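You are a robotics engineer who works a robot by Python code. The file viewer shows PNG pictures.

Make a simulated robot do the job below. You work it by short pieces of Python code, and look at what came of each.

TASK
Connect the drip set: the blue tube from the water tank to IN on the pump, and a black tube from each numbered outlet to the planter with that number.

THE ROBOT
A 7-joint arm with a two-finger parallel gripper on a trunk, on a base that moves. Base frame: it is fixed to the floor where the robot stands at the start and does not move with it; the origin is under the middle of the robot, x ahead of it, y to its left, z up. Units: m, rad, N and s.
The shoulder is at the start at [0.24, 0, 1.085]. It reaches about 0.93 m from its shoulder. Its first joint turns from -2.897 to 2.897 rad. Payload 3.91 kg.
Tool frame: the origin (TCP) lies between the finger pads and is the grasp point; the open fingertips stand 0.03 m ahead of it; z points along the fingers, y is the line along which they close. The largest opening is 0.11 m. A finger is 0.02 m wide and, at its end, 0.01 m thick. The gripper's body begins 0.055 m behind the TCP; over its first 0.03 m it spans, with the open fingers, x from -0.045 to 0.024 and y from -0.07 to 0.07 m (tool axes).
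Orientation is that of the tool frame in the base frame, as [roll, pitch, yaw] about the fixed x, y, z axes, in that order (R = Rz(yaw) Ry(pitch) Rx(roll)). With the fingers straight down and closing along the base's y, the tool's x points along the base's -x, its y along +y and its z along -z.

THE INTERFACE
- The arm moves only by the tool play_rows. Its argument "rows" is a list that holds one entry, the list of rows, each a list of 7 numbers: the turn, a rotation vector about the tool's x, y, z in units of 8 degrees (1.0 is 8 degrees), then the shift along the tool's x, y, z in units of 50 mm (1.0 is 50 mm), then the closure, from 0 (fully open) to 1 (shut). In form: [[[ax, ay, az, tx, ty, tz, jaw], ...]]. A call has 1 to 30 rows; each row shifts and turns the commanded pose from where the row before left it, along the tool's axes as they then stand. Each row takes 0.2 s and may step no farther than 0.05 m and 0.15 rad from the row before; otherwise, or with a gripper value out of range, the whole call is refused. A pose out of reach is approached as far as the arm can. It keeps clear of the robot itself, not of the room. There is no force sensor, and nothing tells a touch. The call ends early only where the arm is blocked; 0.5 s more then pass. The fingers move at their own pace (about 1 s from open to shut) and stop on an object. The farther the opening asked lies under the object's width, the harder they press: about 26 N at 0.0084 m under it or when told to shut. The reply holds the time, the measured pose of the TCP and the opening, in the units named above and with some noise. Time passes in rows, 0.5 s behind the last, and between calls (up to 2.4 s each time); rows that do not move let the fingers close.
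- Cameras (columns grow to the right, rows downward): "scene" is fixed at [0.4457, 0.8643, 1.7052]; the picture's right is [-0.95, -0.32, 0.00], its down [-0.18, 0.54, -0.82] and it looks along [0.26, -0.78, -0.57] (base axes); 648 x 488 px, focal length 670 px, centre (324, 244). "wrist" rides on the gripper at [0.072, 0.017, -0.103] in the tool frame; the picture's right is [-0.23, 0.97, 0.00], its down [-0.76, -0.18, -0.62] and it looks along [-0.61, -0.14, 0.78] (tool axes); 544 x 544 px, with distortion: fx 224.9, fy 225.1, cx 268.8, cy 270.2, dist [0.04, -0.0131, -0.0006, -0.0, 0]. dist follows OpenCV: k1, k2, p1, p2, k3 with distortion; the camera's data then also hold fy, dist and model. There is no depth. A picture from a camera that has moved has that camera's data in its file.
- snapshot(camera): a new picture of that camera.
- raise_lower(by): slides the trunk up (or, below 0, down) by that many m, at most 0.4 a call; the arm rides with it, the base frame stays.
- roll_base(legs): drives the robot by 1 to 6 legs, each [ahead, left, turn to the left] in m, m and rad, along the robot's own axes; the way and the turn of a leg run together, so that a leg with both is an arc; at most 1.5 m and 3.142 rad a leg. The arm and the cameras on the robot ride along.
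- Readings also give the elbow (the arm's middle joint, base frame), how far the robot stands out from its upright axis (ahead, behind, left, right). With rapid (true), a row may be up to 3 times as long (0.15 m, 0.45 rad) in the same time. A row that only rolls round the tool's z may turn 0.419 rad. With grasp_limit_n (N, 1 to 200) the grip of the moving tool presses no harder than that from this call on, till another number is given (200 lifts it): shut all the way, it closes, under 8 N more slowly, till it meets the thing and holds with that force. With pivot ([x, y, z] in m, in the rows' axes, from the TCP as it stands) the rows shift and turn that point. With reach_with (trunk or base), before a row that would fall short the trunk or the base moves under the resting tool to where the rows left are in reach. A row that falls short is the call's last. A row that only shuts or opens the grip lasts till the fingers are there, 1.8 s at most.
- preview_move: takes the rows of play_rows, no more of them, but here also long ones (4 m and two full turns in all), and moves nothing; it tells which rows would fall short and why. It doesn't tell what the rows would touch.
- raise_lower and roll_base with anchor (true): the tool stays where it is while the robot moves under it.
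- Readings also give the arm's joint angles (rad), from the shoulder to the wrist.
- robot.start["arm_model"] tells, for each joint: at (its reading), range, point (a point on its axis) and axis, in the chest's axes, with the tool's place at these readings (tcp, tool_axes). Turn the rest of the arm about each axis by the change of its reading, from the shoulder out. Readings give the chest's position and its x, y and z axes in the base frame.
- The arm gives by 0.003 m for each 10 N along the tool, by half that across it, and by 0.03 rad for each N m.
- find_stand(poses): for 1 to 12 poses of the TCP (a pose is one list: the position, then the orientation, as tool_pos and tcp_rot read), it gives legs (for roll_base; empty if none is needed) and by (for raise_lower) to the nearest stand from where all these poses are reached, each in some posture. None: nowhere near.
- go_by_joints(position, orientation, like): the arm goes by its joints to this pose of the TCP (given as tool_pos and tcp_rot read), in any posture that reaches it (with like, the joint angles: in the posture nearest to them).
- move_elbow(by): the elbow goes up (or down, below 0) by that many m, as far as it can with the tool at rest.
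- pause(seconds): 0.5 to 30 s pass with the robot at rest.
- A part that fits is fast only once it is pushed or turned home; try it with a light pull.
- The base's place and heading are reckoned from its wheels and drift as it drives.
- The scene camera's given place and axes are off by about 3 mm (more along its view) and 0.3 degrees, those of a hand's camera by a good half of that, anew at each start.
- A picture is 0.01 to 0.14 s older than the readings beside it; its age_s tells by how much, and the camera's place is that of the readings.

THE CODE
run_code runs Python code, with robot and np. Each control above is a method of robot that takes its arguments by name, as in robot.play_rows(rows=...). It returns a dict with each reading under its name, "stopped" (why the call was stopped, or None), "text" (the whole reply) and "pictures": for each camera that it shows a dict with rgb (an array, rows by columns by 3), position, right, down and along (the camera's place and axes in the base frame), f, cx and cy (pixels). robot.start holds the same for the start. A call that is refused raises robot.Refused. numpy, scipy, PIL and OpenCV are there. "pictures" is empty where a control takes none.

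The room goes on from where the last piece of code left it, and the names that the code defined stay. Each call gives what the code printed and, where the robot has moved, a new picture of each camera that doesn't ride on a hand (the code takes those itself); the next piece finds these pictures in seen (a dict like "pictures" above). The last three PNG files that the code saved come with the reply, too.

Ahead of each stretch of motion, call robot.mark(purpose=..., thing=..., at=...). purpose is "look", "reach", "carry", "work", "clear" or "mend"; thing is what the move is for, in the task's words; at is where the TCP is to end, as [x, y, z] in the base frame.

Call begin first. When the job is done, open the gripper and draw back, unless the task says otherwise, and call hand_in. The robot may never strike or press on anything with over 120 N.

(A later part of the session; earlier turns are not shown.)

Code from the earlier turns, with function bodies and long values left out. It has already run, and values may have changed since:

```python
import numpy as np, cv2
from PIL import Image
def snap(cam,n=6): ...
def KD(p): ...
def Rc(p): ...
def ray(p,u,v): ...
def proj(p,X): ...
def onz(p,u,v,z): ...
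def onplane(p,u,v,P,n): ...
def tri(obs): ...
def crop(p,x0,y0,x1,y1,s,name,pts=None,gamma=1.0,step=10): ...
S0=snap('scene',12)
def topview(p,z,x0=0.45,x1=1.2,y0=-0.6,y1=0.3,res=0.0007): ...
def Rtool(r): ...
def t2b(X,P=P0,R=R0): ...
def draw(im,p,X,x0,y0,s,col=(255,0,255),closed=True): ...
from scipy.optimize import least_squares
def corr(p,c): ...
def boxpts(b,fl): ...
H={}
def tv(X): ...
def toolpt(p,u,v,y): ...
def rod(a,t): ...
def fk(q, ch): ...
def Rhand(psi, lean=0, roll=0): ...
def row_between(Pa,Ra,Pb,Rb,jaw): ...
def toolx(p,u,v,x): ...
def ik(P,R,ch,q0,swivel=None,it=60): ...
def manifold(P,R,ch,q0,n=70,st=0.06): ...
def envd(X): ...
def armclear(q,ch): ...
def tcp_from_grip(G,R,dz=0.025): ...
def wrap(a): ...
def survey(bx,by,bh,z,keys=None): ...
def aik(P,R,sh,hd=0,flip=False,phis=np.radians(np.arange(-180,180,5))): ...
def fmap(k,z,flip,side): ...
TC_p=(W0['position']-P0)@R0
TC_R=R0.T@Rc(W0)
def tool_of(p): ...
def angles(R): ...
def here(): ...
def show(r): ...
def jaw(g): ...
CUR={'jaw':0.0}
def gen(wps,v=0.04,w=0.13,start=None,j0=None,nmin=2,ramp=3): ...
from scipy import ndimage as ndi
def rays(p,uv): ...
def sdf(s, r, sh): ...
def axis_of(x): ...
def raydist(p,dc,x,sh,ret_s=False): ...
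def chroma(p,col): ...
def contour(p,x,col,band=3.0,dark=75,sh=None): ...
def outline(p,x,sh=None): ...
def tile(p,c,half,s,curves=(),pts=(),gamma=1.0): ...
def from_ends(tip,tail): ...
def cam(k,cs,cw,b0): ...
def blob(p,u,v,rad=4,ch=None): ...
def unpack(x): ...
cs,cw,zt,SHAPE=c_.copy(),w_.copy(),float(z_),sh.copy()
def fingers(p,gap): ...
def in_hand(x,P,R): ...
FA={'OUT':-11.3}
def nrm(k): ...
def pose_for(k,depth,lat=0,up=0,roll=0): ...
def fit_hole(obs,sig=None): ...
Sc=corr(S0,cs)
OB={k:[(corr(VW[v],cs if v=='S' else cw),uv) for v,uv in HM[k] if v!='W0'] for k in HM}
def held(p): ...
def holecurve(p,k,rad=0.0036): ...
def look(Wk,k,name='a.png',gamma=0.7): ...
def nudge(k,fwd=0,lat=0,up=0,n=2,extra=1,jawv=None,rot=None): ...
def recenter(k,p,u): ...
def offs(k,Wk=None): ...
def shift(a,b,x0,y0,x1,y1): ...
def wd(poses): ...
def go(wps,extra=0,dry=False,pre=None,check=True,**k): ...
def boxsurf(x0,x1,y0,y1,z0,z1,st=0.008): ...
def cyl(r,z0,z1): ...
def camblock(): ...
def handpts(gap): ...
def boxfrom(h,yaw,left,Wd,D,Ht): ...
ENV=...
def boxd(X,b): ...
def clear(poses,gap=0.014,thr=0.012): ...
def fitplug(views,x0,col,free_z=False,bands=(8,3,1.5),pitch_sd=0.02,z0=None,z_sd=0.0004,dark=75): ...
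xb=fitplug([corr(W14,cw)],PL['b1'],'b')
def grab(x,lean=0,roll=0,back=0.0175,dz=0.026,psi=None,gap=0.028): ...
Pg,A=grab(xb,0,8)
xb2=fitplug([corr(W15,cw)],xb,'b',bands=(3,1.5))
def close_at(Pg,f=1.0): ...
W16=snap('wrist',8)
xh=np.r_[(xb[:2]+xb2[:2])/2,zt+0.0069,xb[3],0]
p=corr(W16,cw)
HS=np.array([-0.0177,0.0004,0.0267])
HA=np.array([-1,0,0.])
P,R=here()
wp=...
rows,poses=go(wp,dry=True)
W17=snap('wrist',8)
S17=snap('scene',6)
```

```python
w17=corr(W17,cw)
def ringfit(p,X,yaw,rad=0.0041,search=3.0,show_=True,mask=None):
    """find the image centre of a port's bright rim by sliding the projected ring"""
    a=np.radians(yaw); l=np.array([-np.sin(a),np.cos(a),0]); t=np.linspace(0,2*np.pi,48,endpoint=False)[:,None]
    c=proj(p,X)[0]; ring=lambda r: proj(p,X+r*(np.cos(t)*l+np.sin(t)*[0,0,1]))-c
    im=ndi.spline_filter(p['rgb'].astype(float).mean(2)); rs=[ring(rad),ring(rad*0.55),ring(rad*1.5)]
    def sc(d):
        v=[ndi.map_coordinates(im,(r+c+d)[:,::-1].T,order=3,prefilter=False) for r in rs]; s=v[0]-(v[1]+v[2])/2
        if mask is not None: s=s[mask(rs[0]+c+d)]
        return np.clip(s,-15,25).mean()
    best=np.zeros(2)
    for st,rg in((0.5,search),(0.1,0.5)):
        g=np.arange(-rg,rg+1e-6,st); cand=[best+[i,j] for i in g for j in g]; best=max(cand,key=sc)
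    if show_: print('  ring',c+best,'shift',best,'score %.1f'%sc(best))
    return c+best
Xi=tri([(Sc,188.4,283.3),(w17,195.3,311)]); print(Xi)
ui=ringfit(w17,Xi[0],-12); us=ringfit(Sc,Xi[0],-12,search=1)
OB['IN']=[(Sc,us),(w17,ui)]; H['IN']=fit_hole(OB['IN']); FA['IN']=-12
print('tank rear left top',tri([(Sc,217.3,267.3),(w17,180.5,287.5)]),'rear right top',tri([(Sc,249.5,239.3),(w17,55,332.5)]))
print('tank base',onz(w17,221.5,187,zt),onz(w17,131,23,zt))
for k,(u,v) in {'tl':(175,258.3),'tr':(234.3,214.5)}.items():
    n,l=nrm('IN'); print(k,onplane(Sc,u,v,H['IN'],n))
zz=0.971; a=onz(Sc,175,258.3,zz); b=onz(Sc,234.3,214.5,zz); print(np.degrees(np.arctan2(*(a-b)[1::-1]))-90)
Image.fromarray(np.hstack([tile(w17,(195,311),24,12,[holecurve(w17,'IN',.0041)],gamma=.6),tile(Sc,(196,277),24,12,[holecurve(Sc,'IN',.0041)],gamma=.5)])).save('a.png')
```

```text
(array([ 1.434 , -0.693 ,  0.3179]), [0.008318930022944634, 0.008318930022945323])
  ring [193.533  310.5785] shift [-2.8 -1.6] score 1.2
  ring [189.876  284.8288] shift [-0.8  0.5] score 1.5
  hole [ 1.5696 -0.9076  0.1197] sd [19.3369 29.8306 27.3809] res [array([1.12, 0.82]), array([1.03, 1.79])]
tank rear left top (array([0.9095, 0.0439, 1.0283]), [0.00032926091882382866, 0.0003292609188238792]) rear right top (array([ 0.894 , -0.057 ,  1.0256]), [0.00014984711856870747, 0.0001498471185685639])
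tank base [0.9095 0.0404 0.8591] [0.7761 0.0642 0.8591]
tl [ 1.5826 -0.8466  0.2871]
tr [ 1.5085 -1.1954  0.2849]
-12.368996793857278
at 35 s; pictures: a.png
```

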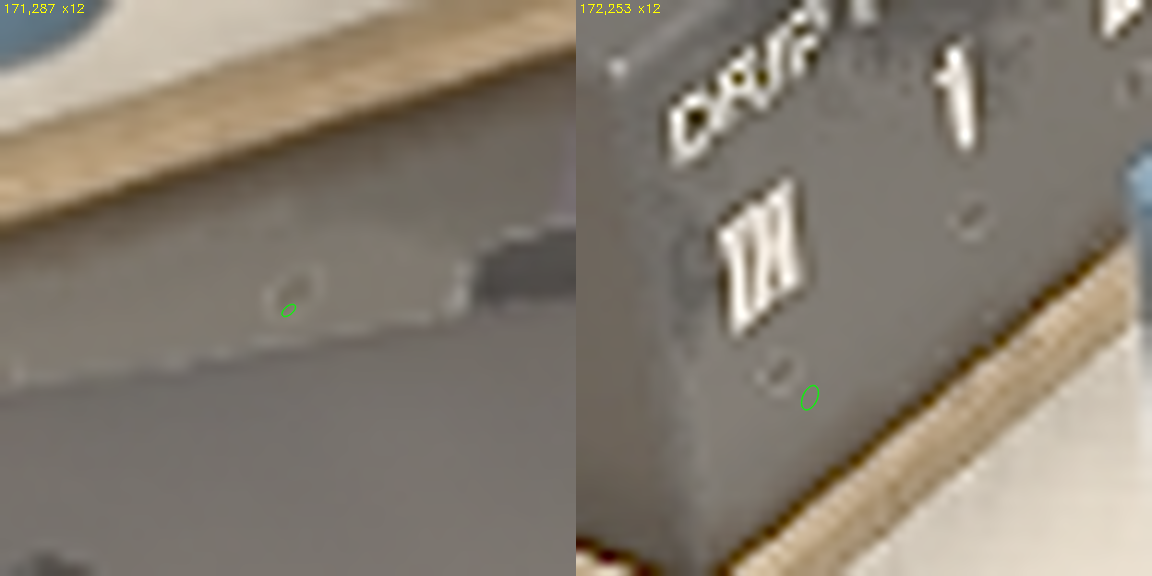

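```python
print(onz(w17,195,310.7,0.898),onz(Sc,188.4,283.4,0.898))
for k,(u,v) in {'o1':(204.3,270.3),'o2':(217.8,259.3),'o3':(230.8,247.7)}.items(): H[k]=onz(Sc,u,v,0.898); print(k,H[k])
H['IN']=onz(w17,195,310.7,0.898)
print(np.degrees(np.arctan2(*(onz(Sc,188.4,283.4,0.898)-H['o3'])[1::-1]))-90)
e=[onz(w17,u/3-.33,v/3-.33,zt) for u,v in [(665,847),(95,1030)]]; print('rail front',e,np.degrees(np.arctan2(*(e[0]-e[1])[1::-1]))-90)
FA['IN']=-12.2; n,l=nrm('IN')
for k,(u,v) in {'tl':(175,258.3),'tr':(234.3,214.5)}.items(): print(k,onplane(Sc,u,v,H['IN'],n))
ENV['pump']=boxfrom(H['IN'],-12.2,.026,.185,.108,.114); ENV['tank']=np.array([.7755,.0645,np.radians(-9.7),.137,.1,.168])
ui=ringfit(w17,H['IN'],-12.2,search=1); OB['IN']=[(Sc,np.array([188.4,283.4])),(w17,ui)]
Pm,Am=pose_for('IN',-0.012,lat=0.03,up=0.035); print(Pm,Am)
wp=[([0.972,0.045,0.995],(-15,0,0),1),(Pm,Am,1)]
rows,poses=go(wp,dry=True); clear(poses+[(pose_for('IN',d)[0],Rhand(*Am)) for d in(-0.008,0.0135)])
```

```text
[ 1.0187 -0.0966  0.898 ] [ 1.0279 -0.046   0.898 ]
o1 [ 1.0182 -0.0951  0.898 ]
o2 [ 1.0093 -0.1386  0.898 ]
o3 [ 1.0019 -0.1859  0.898 ]
-10.540701117476289
rail front [array([ 1.0202, -0.0554,  0.8591]), array([ 0.9394, -0.4565,  0.8591])] -11.381875973229484
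tl [ 1.0346 -0.0227  0.973 ]
tr [ 0.9958 -0.2024  0.9725]
  ring [195.1 310.9] shift [0.1 0.2] score 8.8
[ 0.9832 -0.0586  0.9597] [-12.2   0.    0. ]
8 rows every row is in reach [0.583, 0.596, 0.615, 0.623, 0.628, 0.633, 0.635, 0.636]
  clearance: {('box', 'pump'): (0.0106, 8), ('cam', 'tank'): (0.0033, 8), ('body', 'pump'): (0.0066, 9), ('fing', 'pump'): (0.0042, 9)}
at 35 s; pictures: scene
```

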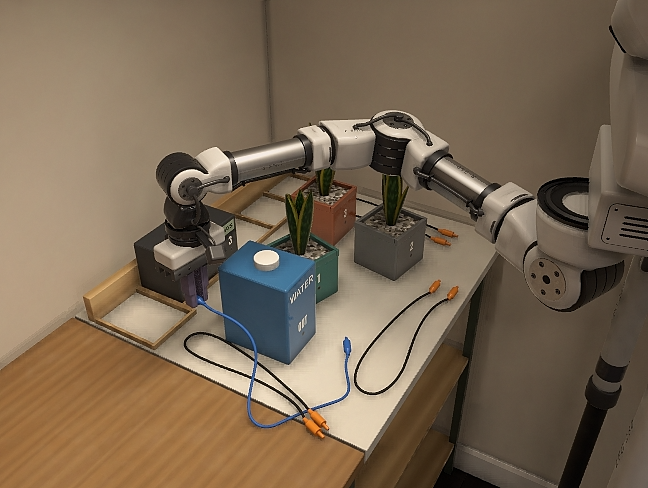

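```python
OB['o1']=[(Sc,np.array([204.3,270.3])),(w17,ui)]; OB['IN']=[(Sc,np.array([188.4,283.4]))]
H['o1']=np.array([1.0185,-0.096,0.898]); H['IN']=np.array([1.0283,-0.0465,0.898]); FA['IN']=-11.5
ENV['pump']=boxfrom(H['IN'],-11.5,.026,.185,.108,.114); n,l=nrm('IN')
for k,(u,v) in {'tl':(175,258.3),'tr':(234.3,214.5)}.items(): print(k,onplane(Sc,u,v,H['IN'],n))
Pm,Am=pose_for('IN',-0.012,lat=0.022,up=0.03); print(Pm,Am)
wp=[([0.975,0.055,0.997],(-15,0,0),1),(Pm,Am,1)]
rows,poses=go(wp,dry=True); clear(poses+[(pose_for('IN',d)[0],Rhand(*Am)) for d in(-0.008,0.0135)])
P,R=poses[-1]; pp=dict(W17); pp['position']=P+R@TC_p; pp['right'],pp['down'],pp['along']=(R@TC_R).T
print('predicted pixels',proj(corr(pp,cw),[H['IN'],H['o1'],H['o2'],H['o3']]))
```

```text
tl [ 1.0335 -0.021   0.9744]
tr [ 0.9964 -0.2035  0.9717]
[ 0.9908 -0.0168  0.9547] [-11.5   0.    0. ]
7 rows every row is in reach [0.584, 0.599, 0.62, 0.631, 0.636, 0.639, 0.639]
  clearance: {('box', 'pump'): (0.0106, 7), ('cam', 'tank'): (0.003, 7), ('body', 'pump'): (0.0066, 8), ('fing', 'pump'): (0.0042, 8)}
predicted pixels [[256.9463 264.0411]
 [203.5899 274.0495]
 [159.488  281.5826]
 [115.0649 291.5505]]
at 35 s; pictures: scene
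```

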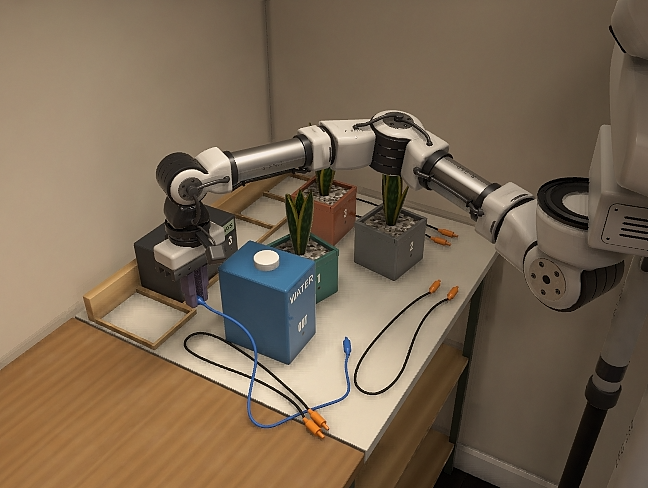

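```python
Pm,Am=pose_for('IN',-0.012,lat=0.065,up=0.035)
wp=[([0.975,0.065,0.997],(-15,0,0),1),(Pm,Am,1)]
rows,poses=go(wp,dry=True); clear(poses)
robot.mark(purpose='carry',thing='blue tube',at=[float(i) for i in pose_for('IN',-0.005)[0]])
r=go(wp)
W18=snap('wrist',12); S18=snap('scene',6); w18=corr(W18,cw)
Image.fromarray((255*(W18['rgb'][:400]/255.)**0.7).astype(np.uint8)).resize((1632,1200),Image.BICUBIC).save('a.png')
print(proj(w18,[H['IN'],H['o1'],H['o2'],H['o3']]))
```

```text
6 rows every row is in reach [0.584, 0.601, 0.624, 0.638, 0.644, 0.646]
  clearance: all > 0.012
t 36.5 stop None | P [1.0011 0.0234 0.9597] ang [-11.17   0.15  -0.06] read [1.0022, 0.0257, 0.9602] gap 0.0127 
  q [0.564, 1.639, -1.642, 1.119, -1.48, 1.536, -2.395] elbow [0.676, -0.1342, 1.1753] chest [0.2543, 0.0299, 1.1536]
  n 6 err mm [ 1.7975 -1.9127 -0.0394] deg [-0.0911 -0.1347  0.3274]
[[212.6025 266.4468]
 [162.1899 275.748 ]
 [120.1155 282.7837]
 [ 77.9816 292.18  ]]
at 36 s; pictures: scene, a.png
```

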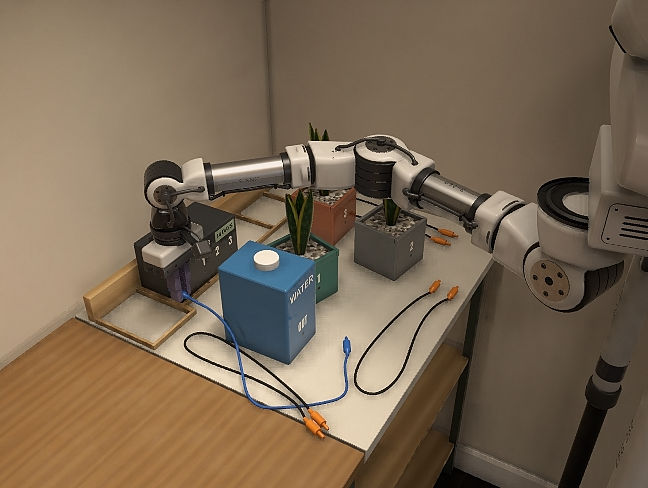

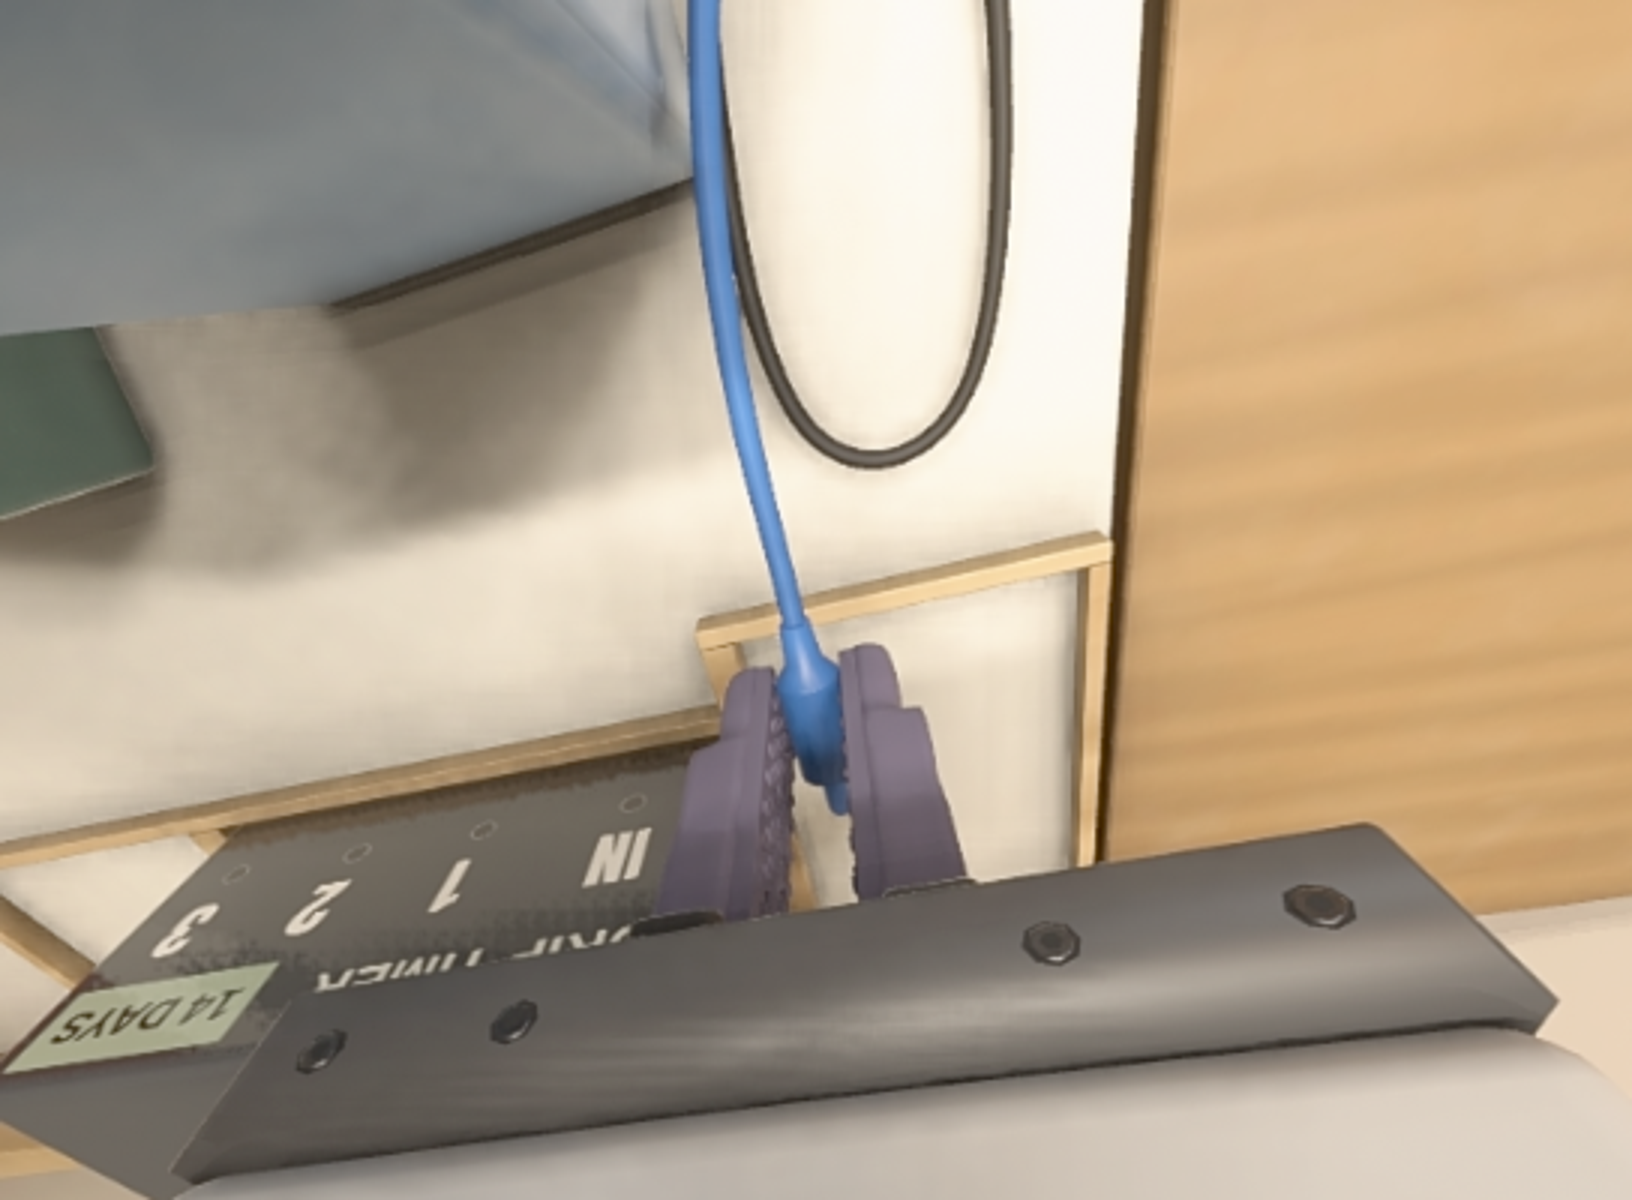

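```python
for k in('IN','o1','o2','o3'):
    FA[k]=-11.5; u=ringfit(w18,H[k],-11.5,search=3); print(k,onz(w18,*u,0.898))
    OB.setdefault(k,[(Sc,np.array({'o2':(217.8,259.3),'o3':(230.8,247.7)}.get(k,(0,0))))]).append((w18,u))
def fit_pump(zprior=(0.8982,0.0007)):
    def pts(x):
        l=np.array([-np.sin(x[3]),np.cos(x[3]),0]); return {'IN':x[:3],'o1':x[:3]-l*x[4],'o2':x[:3]-l*(x[4]+x[5]),'o3':x[:3]-l*(x[4]+2*x[5])}
    def f(x):
        X=pts(x); r=[[(x[2]-zprior[0])/zprior[1]]]
        for k in X:
            for p,uv in OB[k]: r.append((proj(p,X[k])[0]-uv)/(0.7 if 'dist' in p else 0.6))
        return np.concatenate(r)
    so=least_squares(f,np.r_[H['IN'],-.2,.05,.045],x_scale=.001); print(so.x,np.degrees(so.x[3]),np.sqrt(np.diag(np.linalg.inv(so.jac.T@so.jac)))*1000,np.round(so.fun,1))
    for k,v in pts(so.x).items(): H[k]=v; FA[k]=float(np.degrees(so.x[3]))
fit_pump((0.8982,1)); fit_pump()
Image.fromarray(np.hstack([tile(w18,proj(w18,H[k])[0],16,12,[holecurve(w18,k,.0041)],gamma=.6) for k in('IN','o1','o2','o3')])).save('a.png')
r=robot.move_elbow(by=0.06); show(r)
```

```text
ring [210.7025 267.2468] shift [-1.9  0.8] score 13.6
IN [ 1.0284 -0.0486  0.898 ]
  ring [160.7899 276.248 ] shift [-1.4  0.5] score 14.6
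o1 [ 1.0185 -0.0976  0.898 ]
  ring [118.6155 283.8837] shift [-1.5  1.1] score 14.7
o2 [ 1.0097 -0.141   0.898 ]
  ring [ 78.3816 290.88  ] shift [ 0.4 -1.3] score 11.0
o3 [ 1.0008 -0.1839  0.898 ]
[ 1.0298 -0.0499  0.8956 -0.1988  0.0505  0.0451] -11.3879785318138 [1.5585 1.8209 2.3957 6.9884 1.0247 0.7554] [-0.   0.3 -0.6  0.3 -0.   0.5 -0.6 -0.7 -0.4  0.7 -0.   0.7 -0.9  0.5
 -0.   0.6  0.7  0.1  0.4]
[ 1.0284 -0.0482  0.898  -0.1988  0.0498  0.0445] -11.391470985992461 [0.6853 0.8108 0.6713 6.9883 0.8256 0.5102] [-0.3  0.5 -1.2  0.5 -0.2  0.4 -0.9 -0.6 -0.2  0.8 -0.2  0.4 -1.   0.4
 -0.2  0.1  0.8 -0.1  0.3]
t 37.5 stop None | P [1.0015 0.0263 0.9605] ang [-11.25   0.09  -0.18] read [1.0018, 0.026, 0.9616] gap 0.0127 
  q [0.518, 1.829, -1.958, 1.121, -1.164, 1.351, -2.44] elbow [0.6748, -0.1147, 1.2321] chest [0.2538, 0.0302, 1.1523]
at 37 s; pictures: scene, a.png
```

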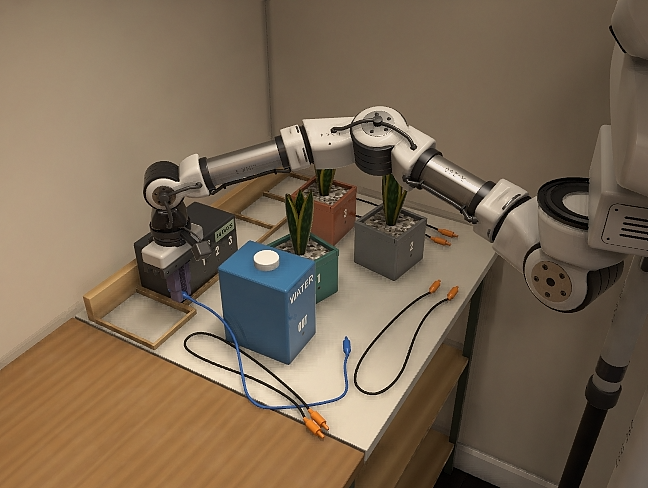

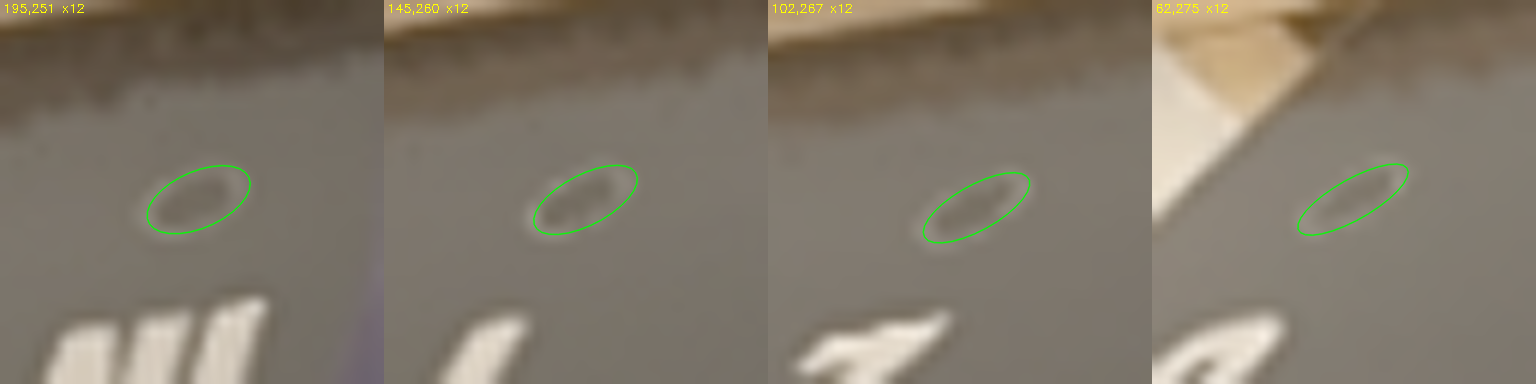

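```python
fit_pump((0.8975,0.001))
Pp,Ap=pose_for('IN',-0.006,lat=0.0045,up=0.001)
wp=[(pose_for('IN',-0.009,lat=0.022,up=0.016)[0],Ap,1),(Pp,Ap,1)]
rows,poses=go(wp,dry=True,v=0.025); clear(poses)
r=go(wp,v=0.025,extra=1)
W19=snap('wrist',12); S19=snap('scene',6); w19=corr(W19,cw)
def look(Wk,k,name='a.png',gamma=0.7,rad=0.0041):
    p=corr(Wk,cw); x=held(Wk)
    Image.fromarray(np.hstack([tile(p,(274,258),36,10,gamma=gamma),tile(p,(274,258),36,10,[outline(p,x),holecurve(p,k,rad)],gamma=gamma)])).save(name)
    print('tip depth,lat,up mm',np.round(offs(k,Wk)*1e3,2),'yaw,pitch',np.round(np.degrees(x[3:])-[FA[k],0],2))
def slook(Sk,Wk,k,name='b.png',gamma=.6):
    s=corr(Sk,cs); c=proj(s,H[k])[0]+[8,0]
    Image.fromarray(np.hstack([tile(s,c,30,11,gamma=gamma),tile(s,c,30,11,[outline(s,held(Wk)),holecurve(s,k,.0041)],gamma=gamma)])).save(name)
look(W19,'IN'); slook(S19,W19,'IN')
```

```text
[ 1.0288 -0.0488  0.8972 -0.1988  0.05    0.0447] -11.390363661676695 [0.7869 0.9275 0.9218 6.9883 0.8448 0.5341] [-0.3  0.5 -1.   0.4 -0.1  0.5 -0.9 -0.6 -0.3  0.7 -0.1  0.5 -0.9  0.4
 -0.1  0.3  0.8 -0.1  0.3]
6 rows every row is in reach [0.647, 0.645, 0.643, 0.643, 0.644, 0.644]
  clearance: {('cam', 'tank'): (0.004, 5), ('box', 'pump'): (0.0109, 5)}
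t 39.0 stop None | P [ 0.9916 -0.0388  0.9252] ang [-11.19  -0.07  -0.07] read [0.9912, -0.0382, 0.9262] gap 0.0127 
  q [0.625, 1.785, -1.991, 1.148, -1.19, 1.293, -2.52] elbow [0.6623, -0.154, 1.2206] chest [0.253, 0.0297, 1.155]
  n 7 err mm [-2.0507 -1.262   0.2709] deg [-0.0581  0.0834  0.1988]
tip depth,lat,up mm [-7.8   2.93  1.23] yaw,pitch [ 0.2  -0.07]
at 39 s; pictures: scene, a.png, b.png
```

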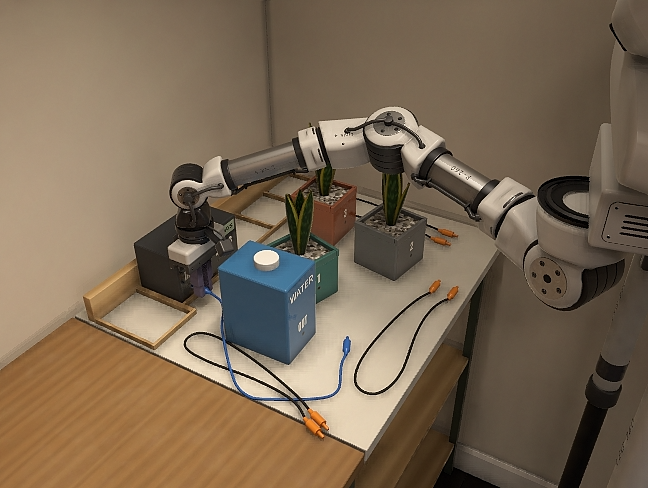

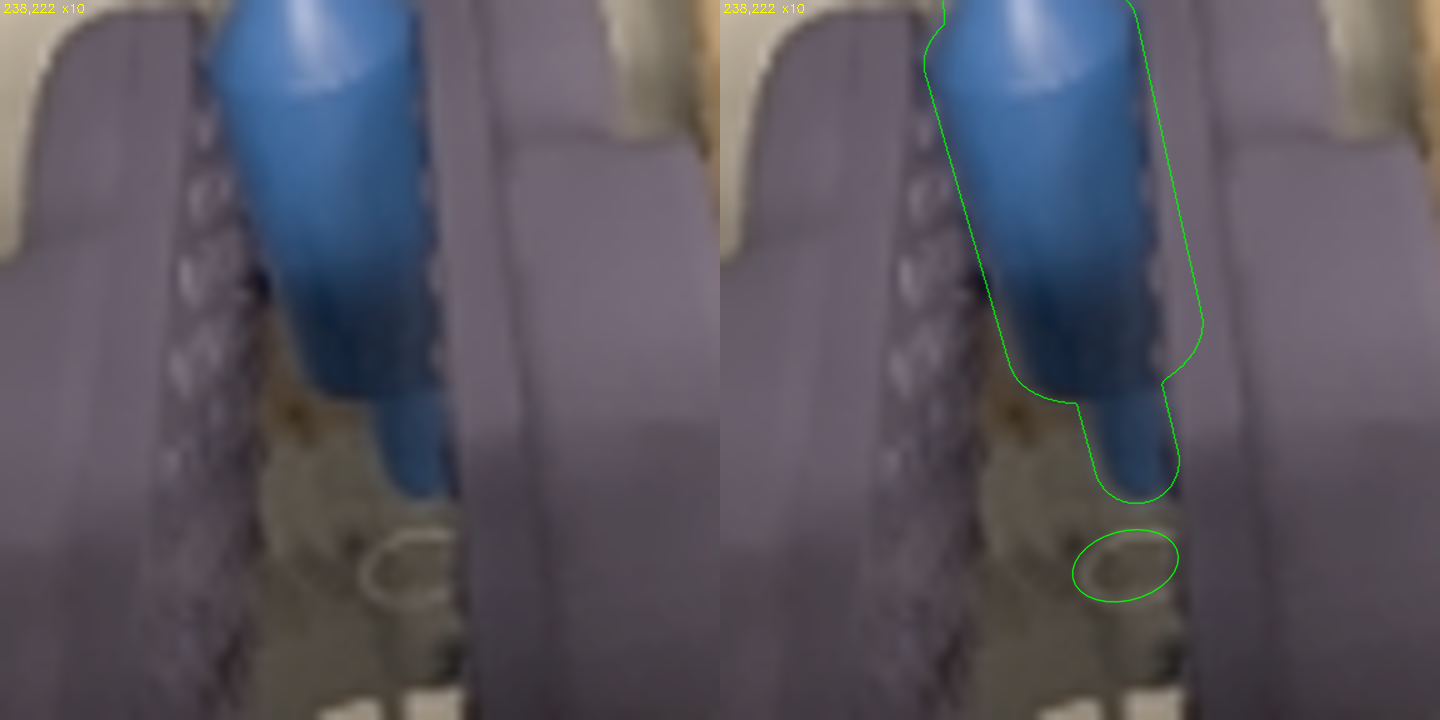

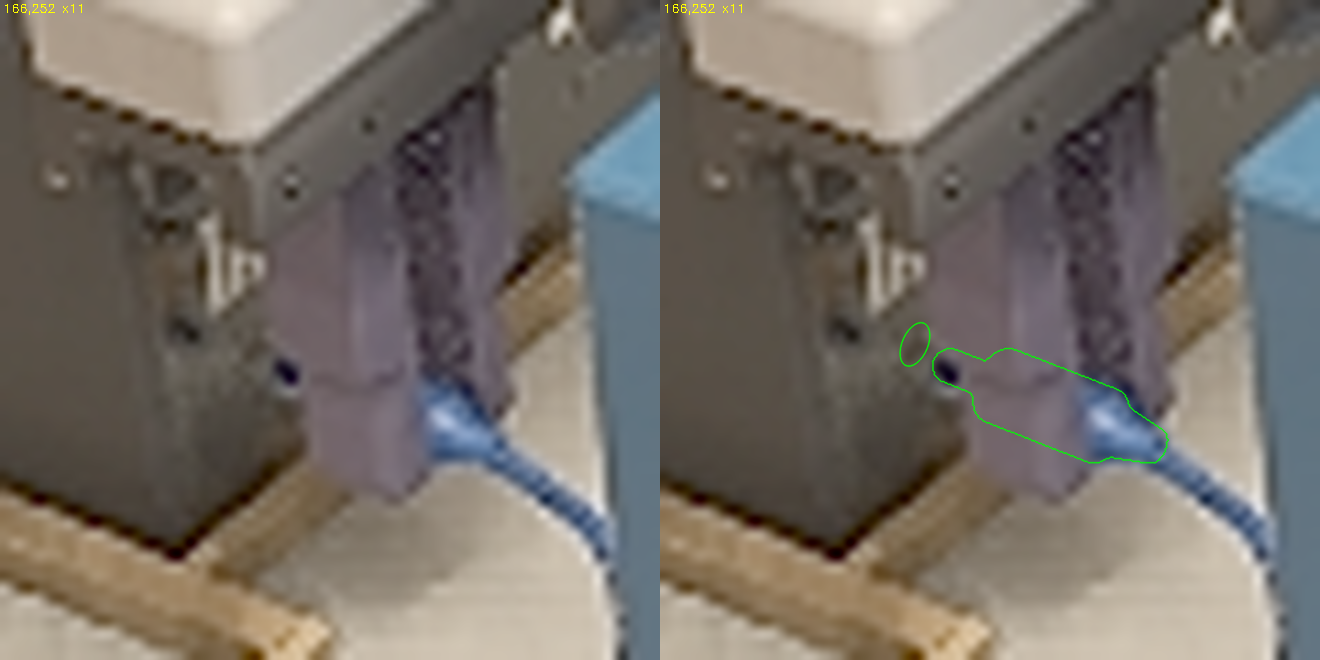

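```python
u=ringfit(w19,H['IN'],FA['IN'],search=2,mask=lambda q:q[:,0]<282.5); OB['IN'].append((w19,u)); fit_pump((0.8975,0.001)); recenter('IN',w19,u)
HS=HS+[0.0004,0.0005,0]
o=offs('IN'); print(o)
robot.mark(purpose='work',thing='blue tube',at=[float(i) for i in pose_for('IN',0.013)[0]])
r=nudge('IN',-0.002-o[0],-o[1],-o[2])
W20=snap('wrist',12); S20=snap('scene',6); look(W20,'IN'); slook(S20,W20,'IN')
```

```text
ring [279.2235 278.2196] shift [1.2 0.2] score 17.5
[ 1.0287 -0.0481  0.8977 -0.1997  0.0503  0.0445] -11.443589777592612 [0.6954 0.5692 0.8177 5.9546 0.786  0.5154] [ 0.2  0.2 -0.9  1.1 -0.2 -0.6 -0.3  0.4 -0.9 -0.6 -0.2  0.8 -0.1  0.4
 -1.   0.4 -0.1  0.2  0.8 -0.1  0.3]
[-0.0081  0.0025  0.0007]
t 39.9 stop None | P [ 0.9969 -0.0428  0.9255] ang [-11.29   0.04  -0.1 ] read [0.9974, -0.0423, 0.9245] gap 0.0127 
  q [0.616, 1.777, -1.991, 1.117, -1.192, 1.299, -2.539] elbow [0.6641, -0.1506, 1.2132] chest [0.2529, 0.0298, 1.155]
  asked [ 6.13 -2.5  -0.69] moved [ 5.92 -2.88  0.34] rot [-0.04 -0.1  -0.1 ]
tip depth,lat,up mm [-2.17 -0.45  1.09] yaw,pitch [0.15 0.04]
at 40 s; pictures: scene, a.png, b.png
```

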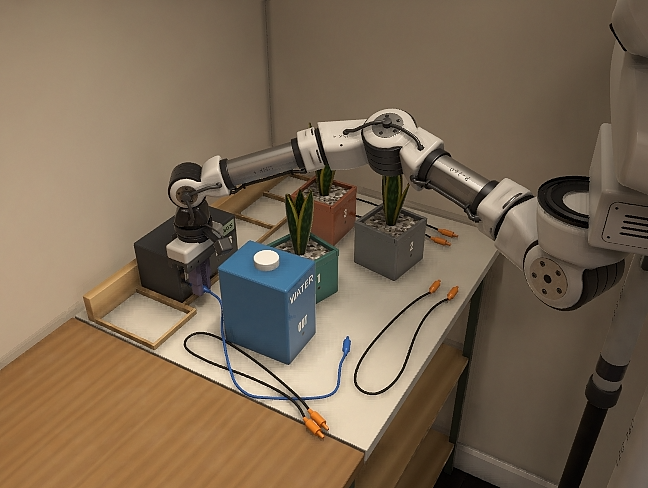

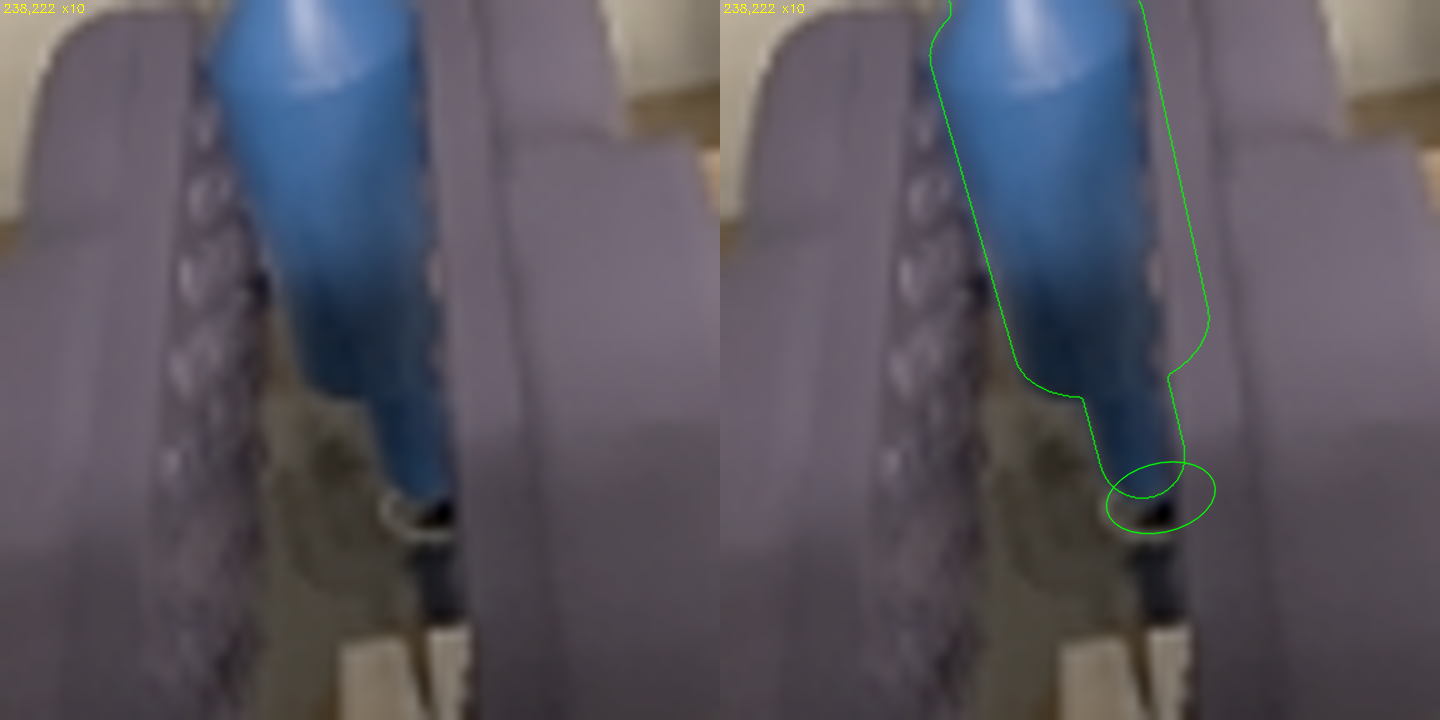

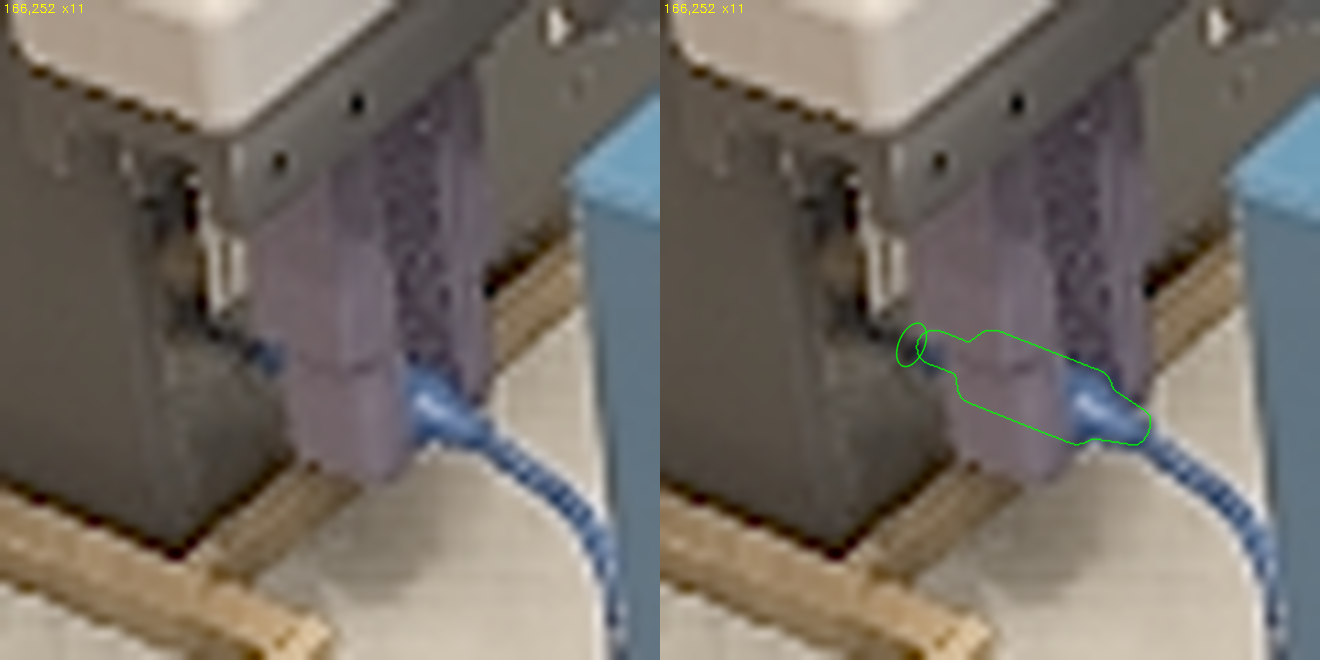

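```python
r=nudge('IN',0.0195,0.0,-0.0005,n=6,extra=1)
W21=snap('wrist',12); S21=snap('scene',6); look(W21,'IN'); slook(S21,W21,'IN')
print('pump',shift(S0,S21,128,232,145,250),shift(S0,S21,222,208,240,222))
```

```text
t 41.7 stop None | P [ 1.0128 -0.0454  0.9255] ang [-11.25  -0.48  -0.24] read [1.0139, -0.0451, 0.9253] gap 0.0127 
  q [0.562, 1.745, -1.988, 0.993, -1.185, 1.337, -2.599] elbow [0.6723, -0.1338, 1.2024] chest [0.2529, 0.0301, 1.1554]
  asked [19.5  0.  -0.5] moved [16.17  0.58 -0.  ] rot [-0.05  0.53  0.04]
tip depth,lat,up mm [13.76  0.09  0.81] yaw,pitch [ 0.19 -0.48]
pump (array([-0.17, -0.14], dtype=float32), 0.982) (array([-0.12, -0.04], dtype=float32), 0.99)
at 42 s; pictures: scene, a.png, b.png
```

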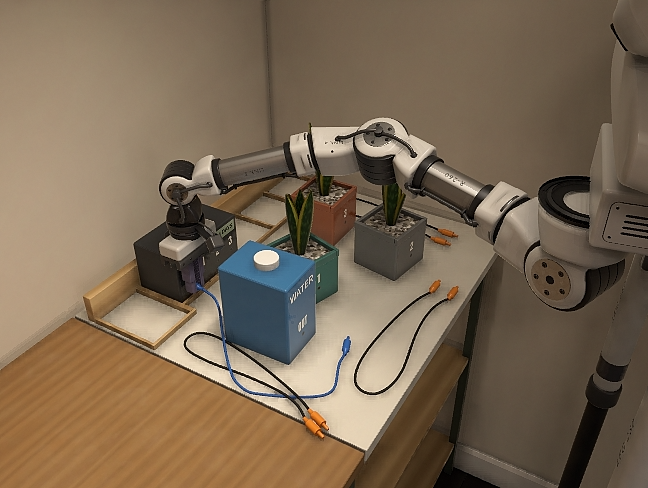

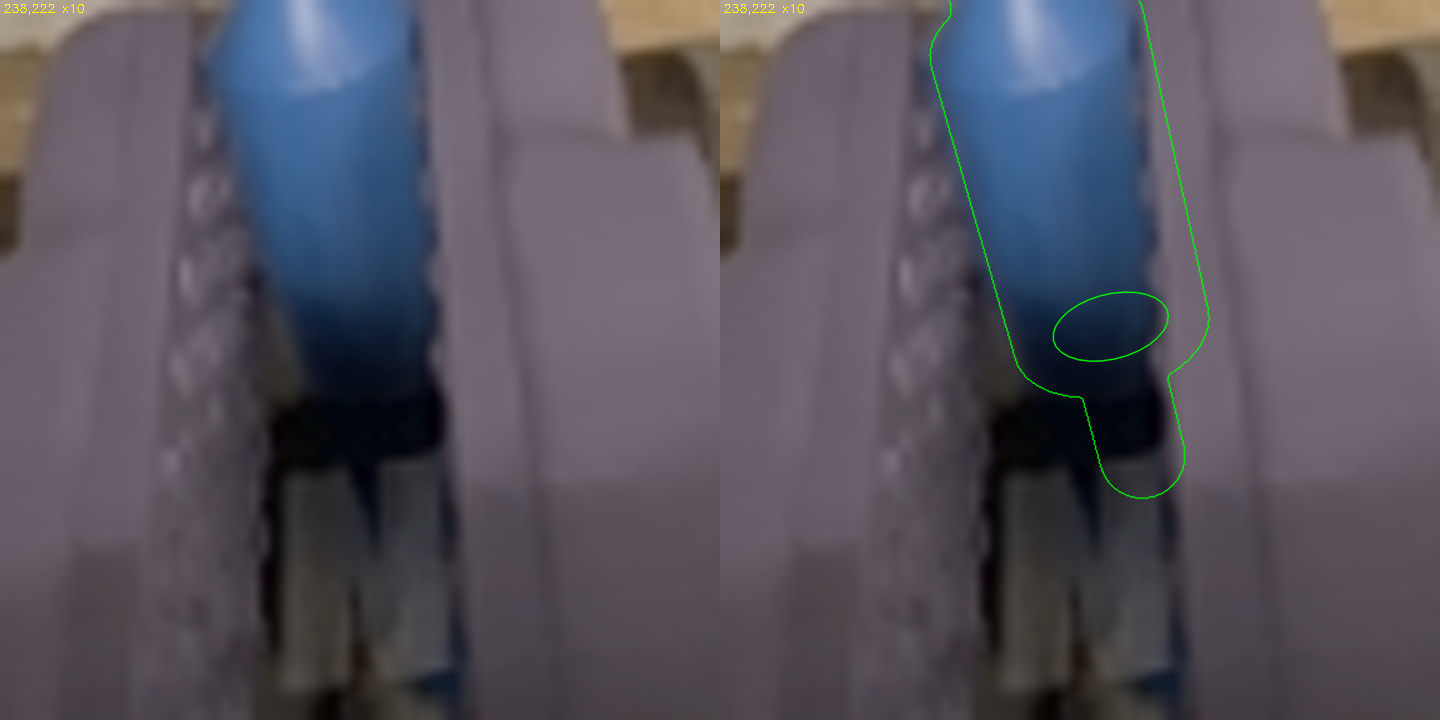

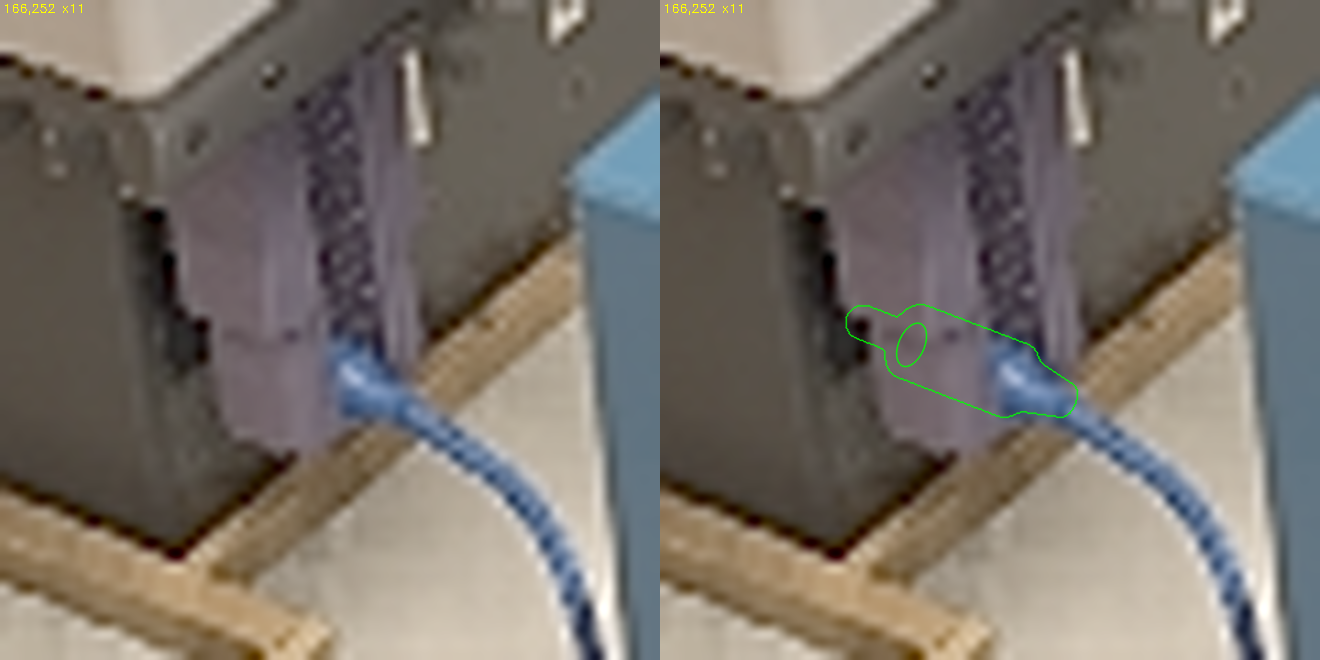

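```python
r=nudge('IN',-0.006,0.0,0,n=2,extra=1)
W22=snap('wrist',12); S22=snap('scene',6); look(W22,'IN')
print('pump',shift(S0,S22,128,232,145,250),shift(S0,S22,222,208,240,222),'label',shift(W21,W22,265,263,282,295),'plug',shift(S21,S22,194,282,206,293))
```

```text
t 42.4 stop None | P [ 1.0125 -0.0455  0.924 ] ang [-11.22   0.51  -0.15] read [1.0119, -0.045, 0.9248] gap 0.0127 
  q [0.578, 1.754, -1.988, 1.028, -1.194, 1.314, -2.581] elbow [0.6686, -0.1375, 1.2049] chest [0.255, 0.0305, 1.155]
  asked [-6.  0.  0.] moved [-0.28 -0.2  -1.48] rot [-0.1  -0.98  0.04]
tip depth,lat,up mm [13.94 -0.05 -0.15] yaw,pitch [0.22 0.51]
pump (array([-0.17, -0.16], dtype=float32), 0.987) (array([-0.11, -0.05], dtype=float32), 0.99) label (array([0.15, 0.58], dtype=float32), 0.984) plug (array([0.24, 0.19], dtype=float32), 0.856)
at 42 s; pictures: scene, a.png
```

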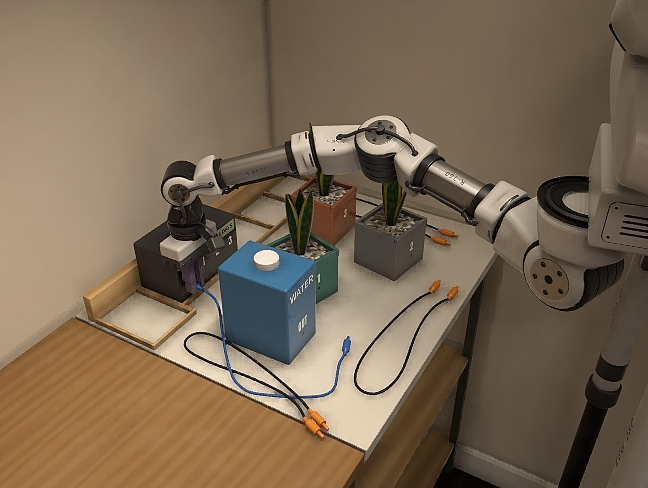

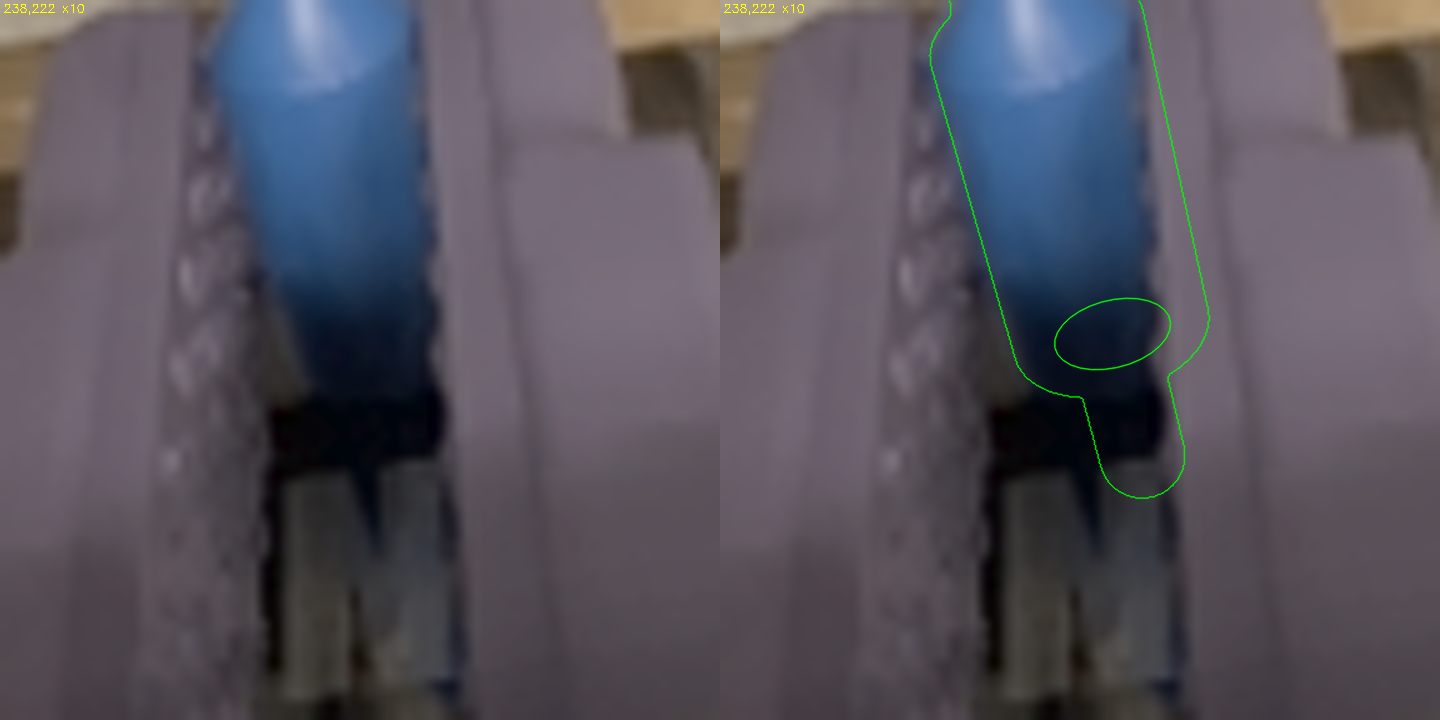

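```python
s22=corr(S22,cs)
crop(S22,200,280,400,450,7,'b.png')
x0=from_ends(onz(s22,346.3,336.5,zt+.007),onz(s22,346.6,355,zt+.007)); print(x0)
xb=fitplug([s22],x0,'b',bands=(4,2,1.5),dark=60)
Pg,A=grab(xb,22,0,0.017,0.0275); R=Rhand(*A); Ph=Pg-R[:,2]*0.03; print(Pg,A)
P,Rn=here(); j=jaw(0.028)
wp=[(P+[-0.003,0,0.04],(-11.3,0,0),j),([0.97,-0.025,1.08],(-15,2,0),j),([0.80,0.0,1.10],(-35,10,0),j),([0.705,0.025,1.03],(-58,19,0),j),(Ph,A,j)]
rows,poses=go(wp,dry=True,pre=[(n*0.0025,j)]); clear(poses+[(Pg,R)],0.028)
```

```text
[ 0.6945 -0.0227  0.8661 -1.2627  0.    ]
  plug [ 0.6937 -0.0231  0.8658] [-80.9  -0.6] cost 2.5 [50]
[0.6893 0.0038 0.8914] (np.float64(-80.85265818345248), 22, 0)
19 rows every row is in reach [0.664, 0.662, 0.657, 0.649, 0.639, 0.611, 0.57, 0.528, 0.486, 0.444, 0.4, 0.361, 0.333, 0.323, 0.32, 0.323, 0.328, 0.331]
  clearance: {('fing', 'pump'): (0.001, 0)}
at 42 s; pictures: scene, b.png, a.png
```

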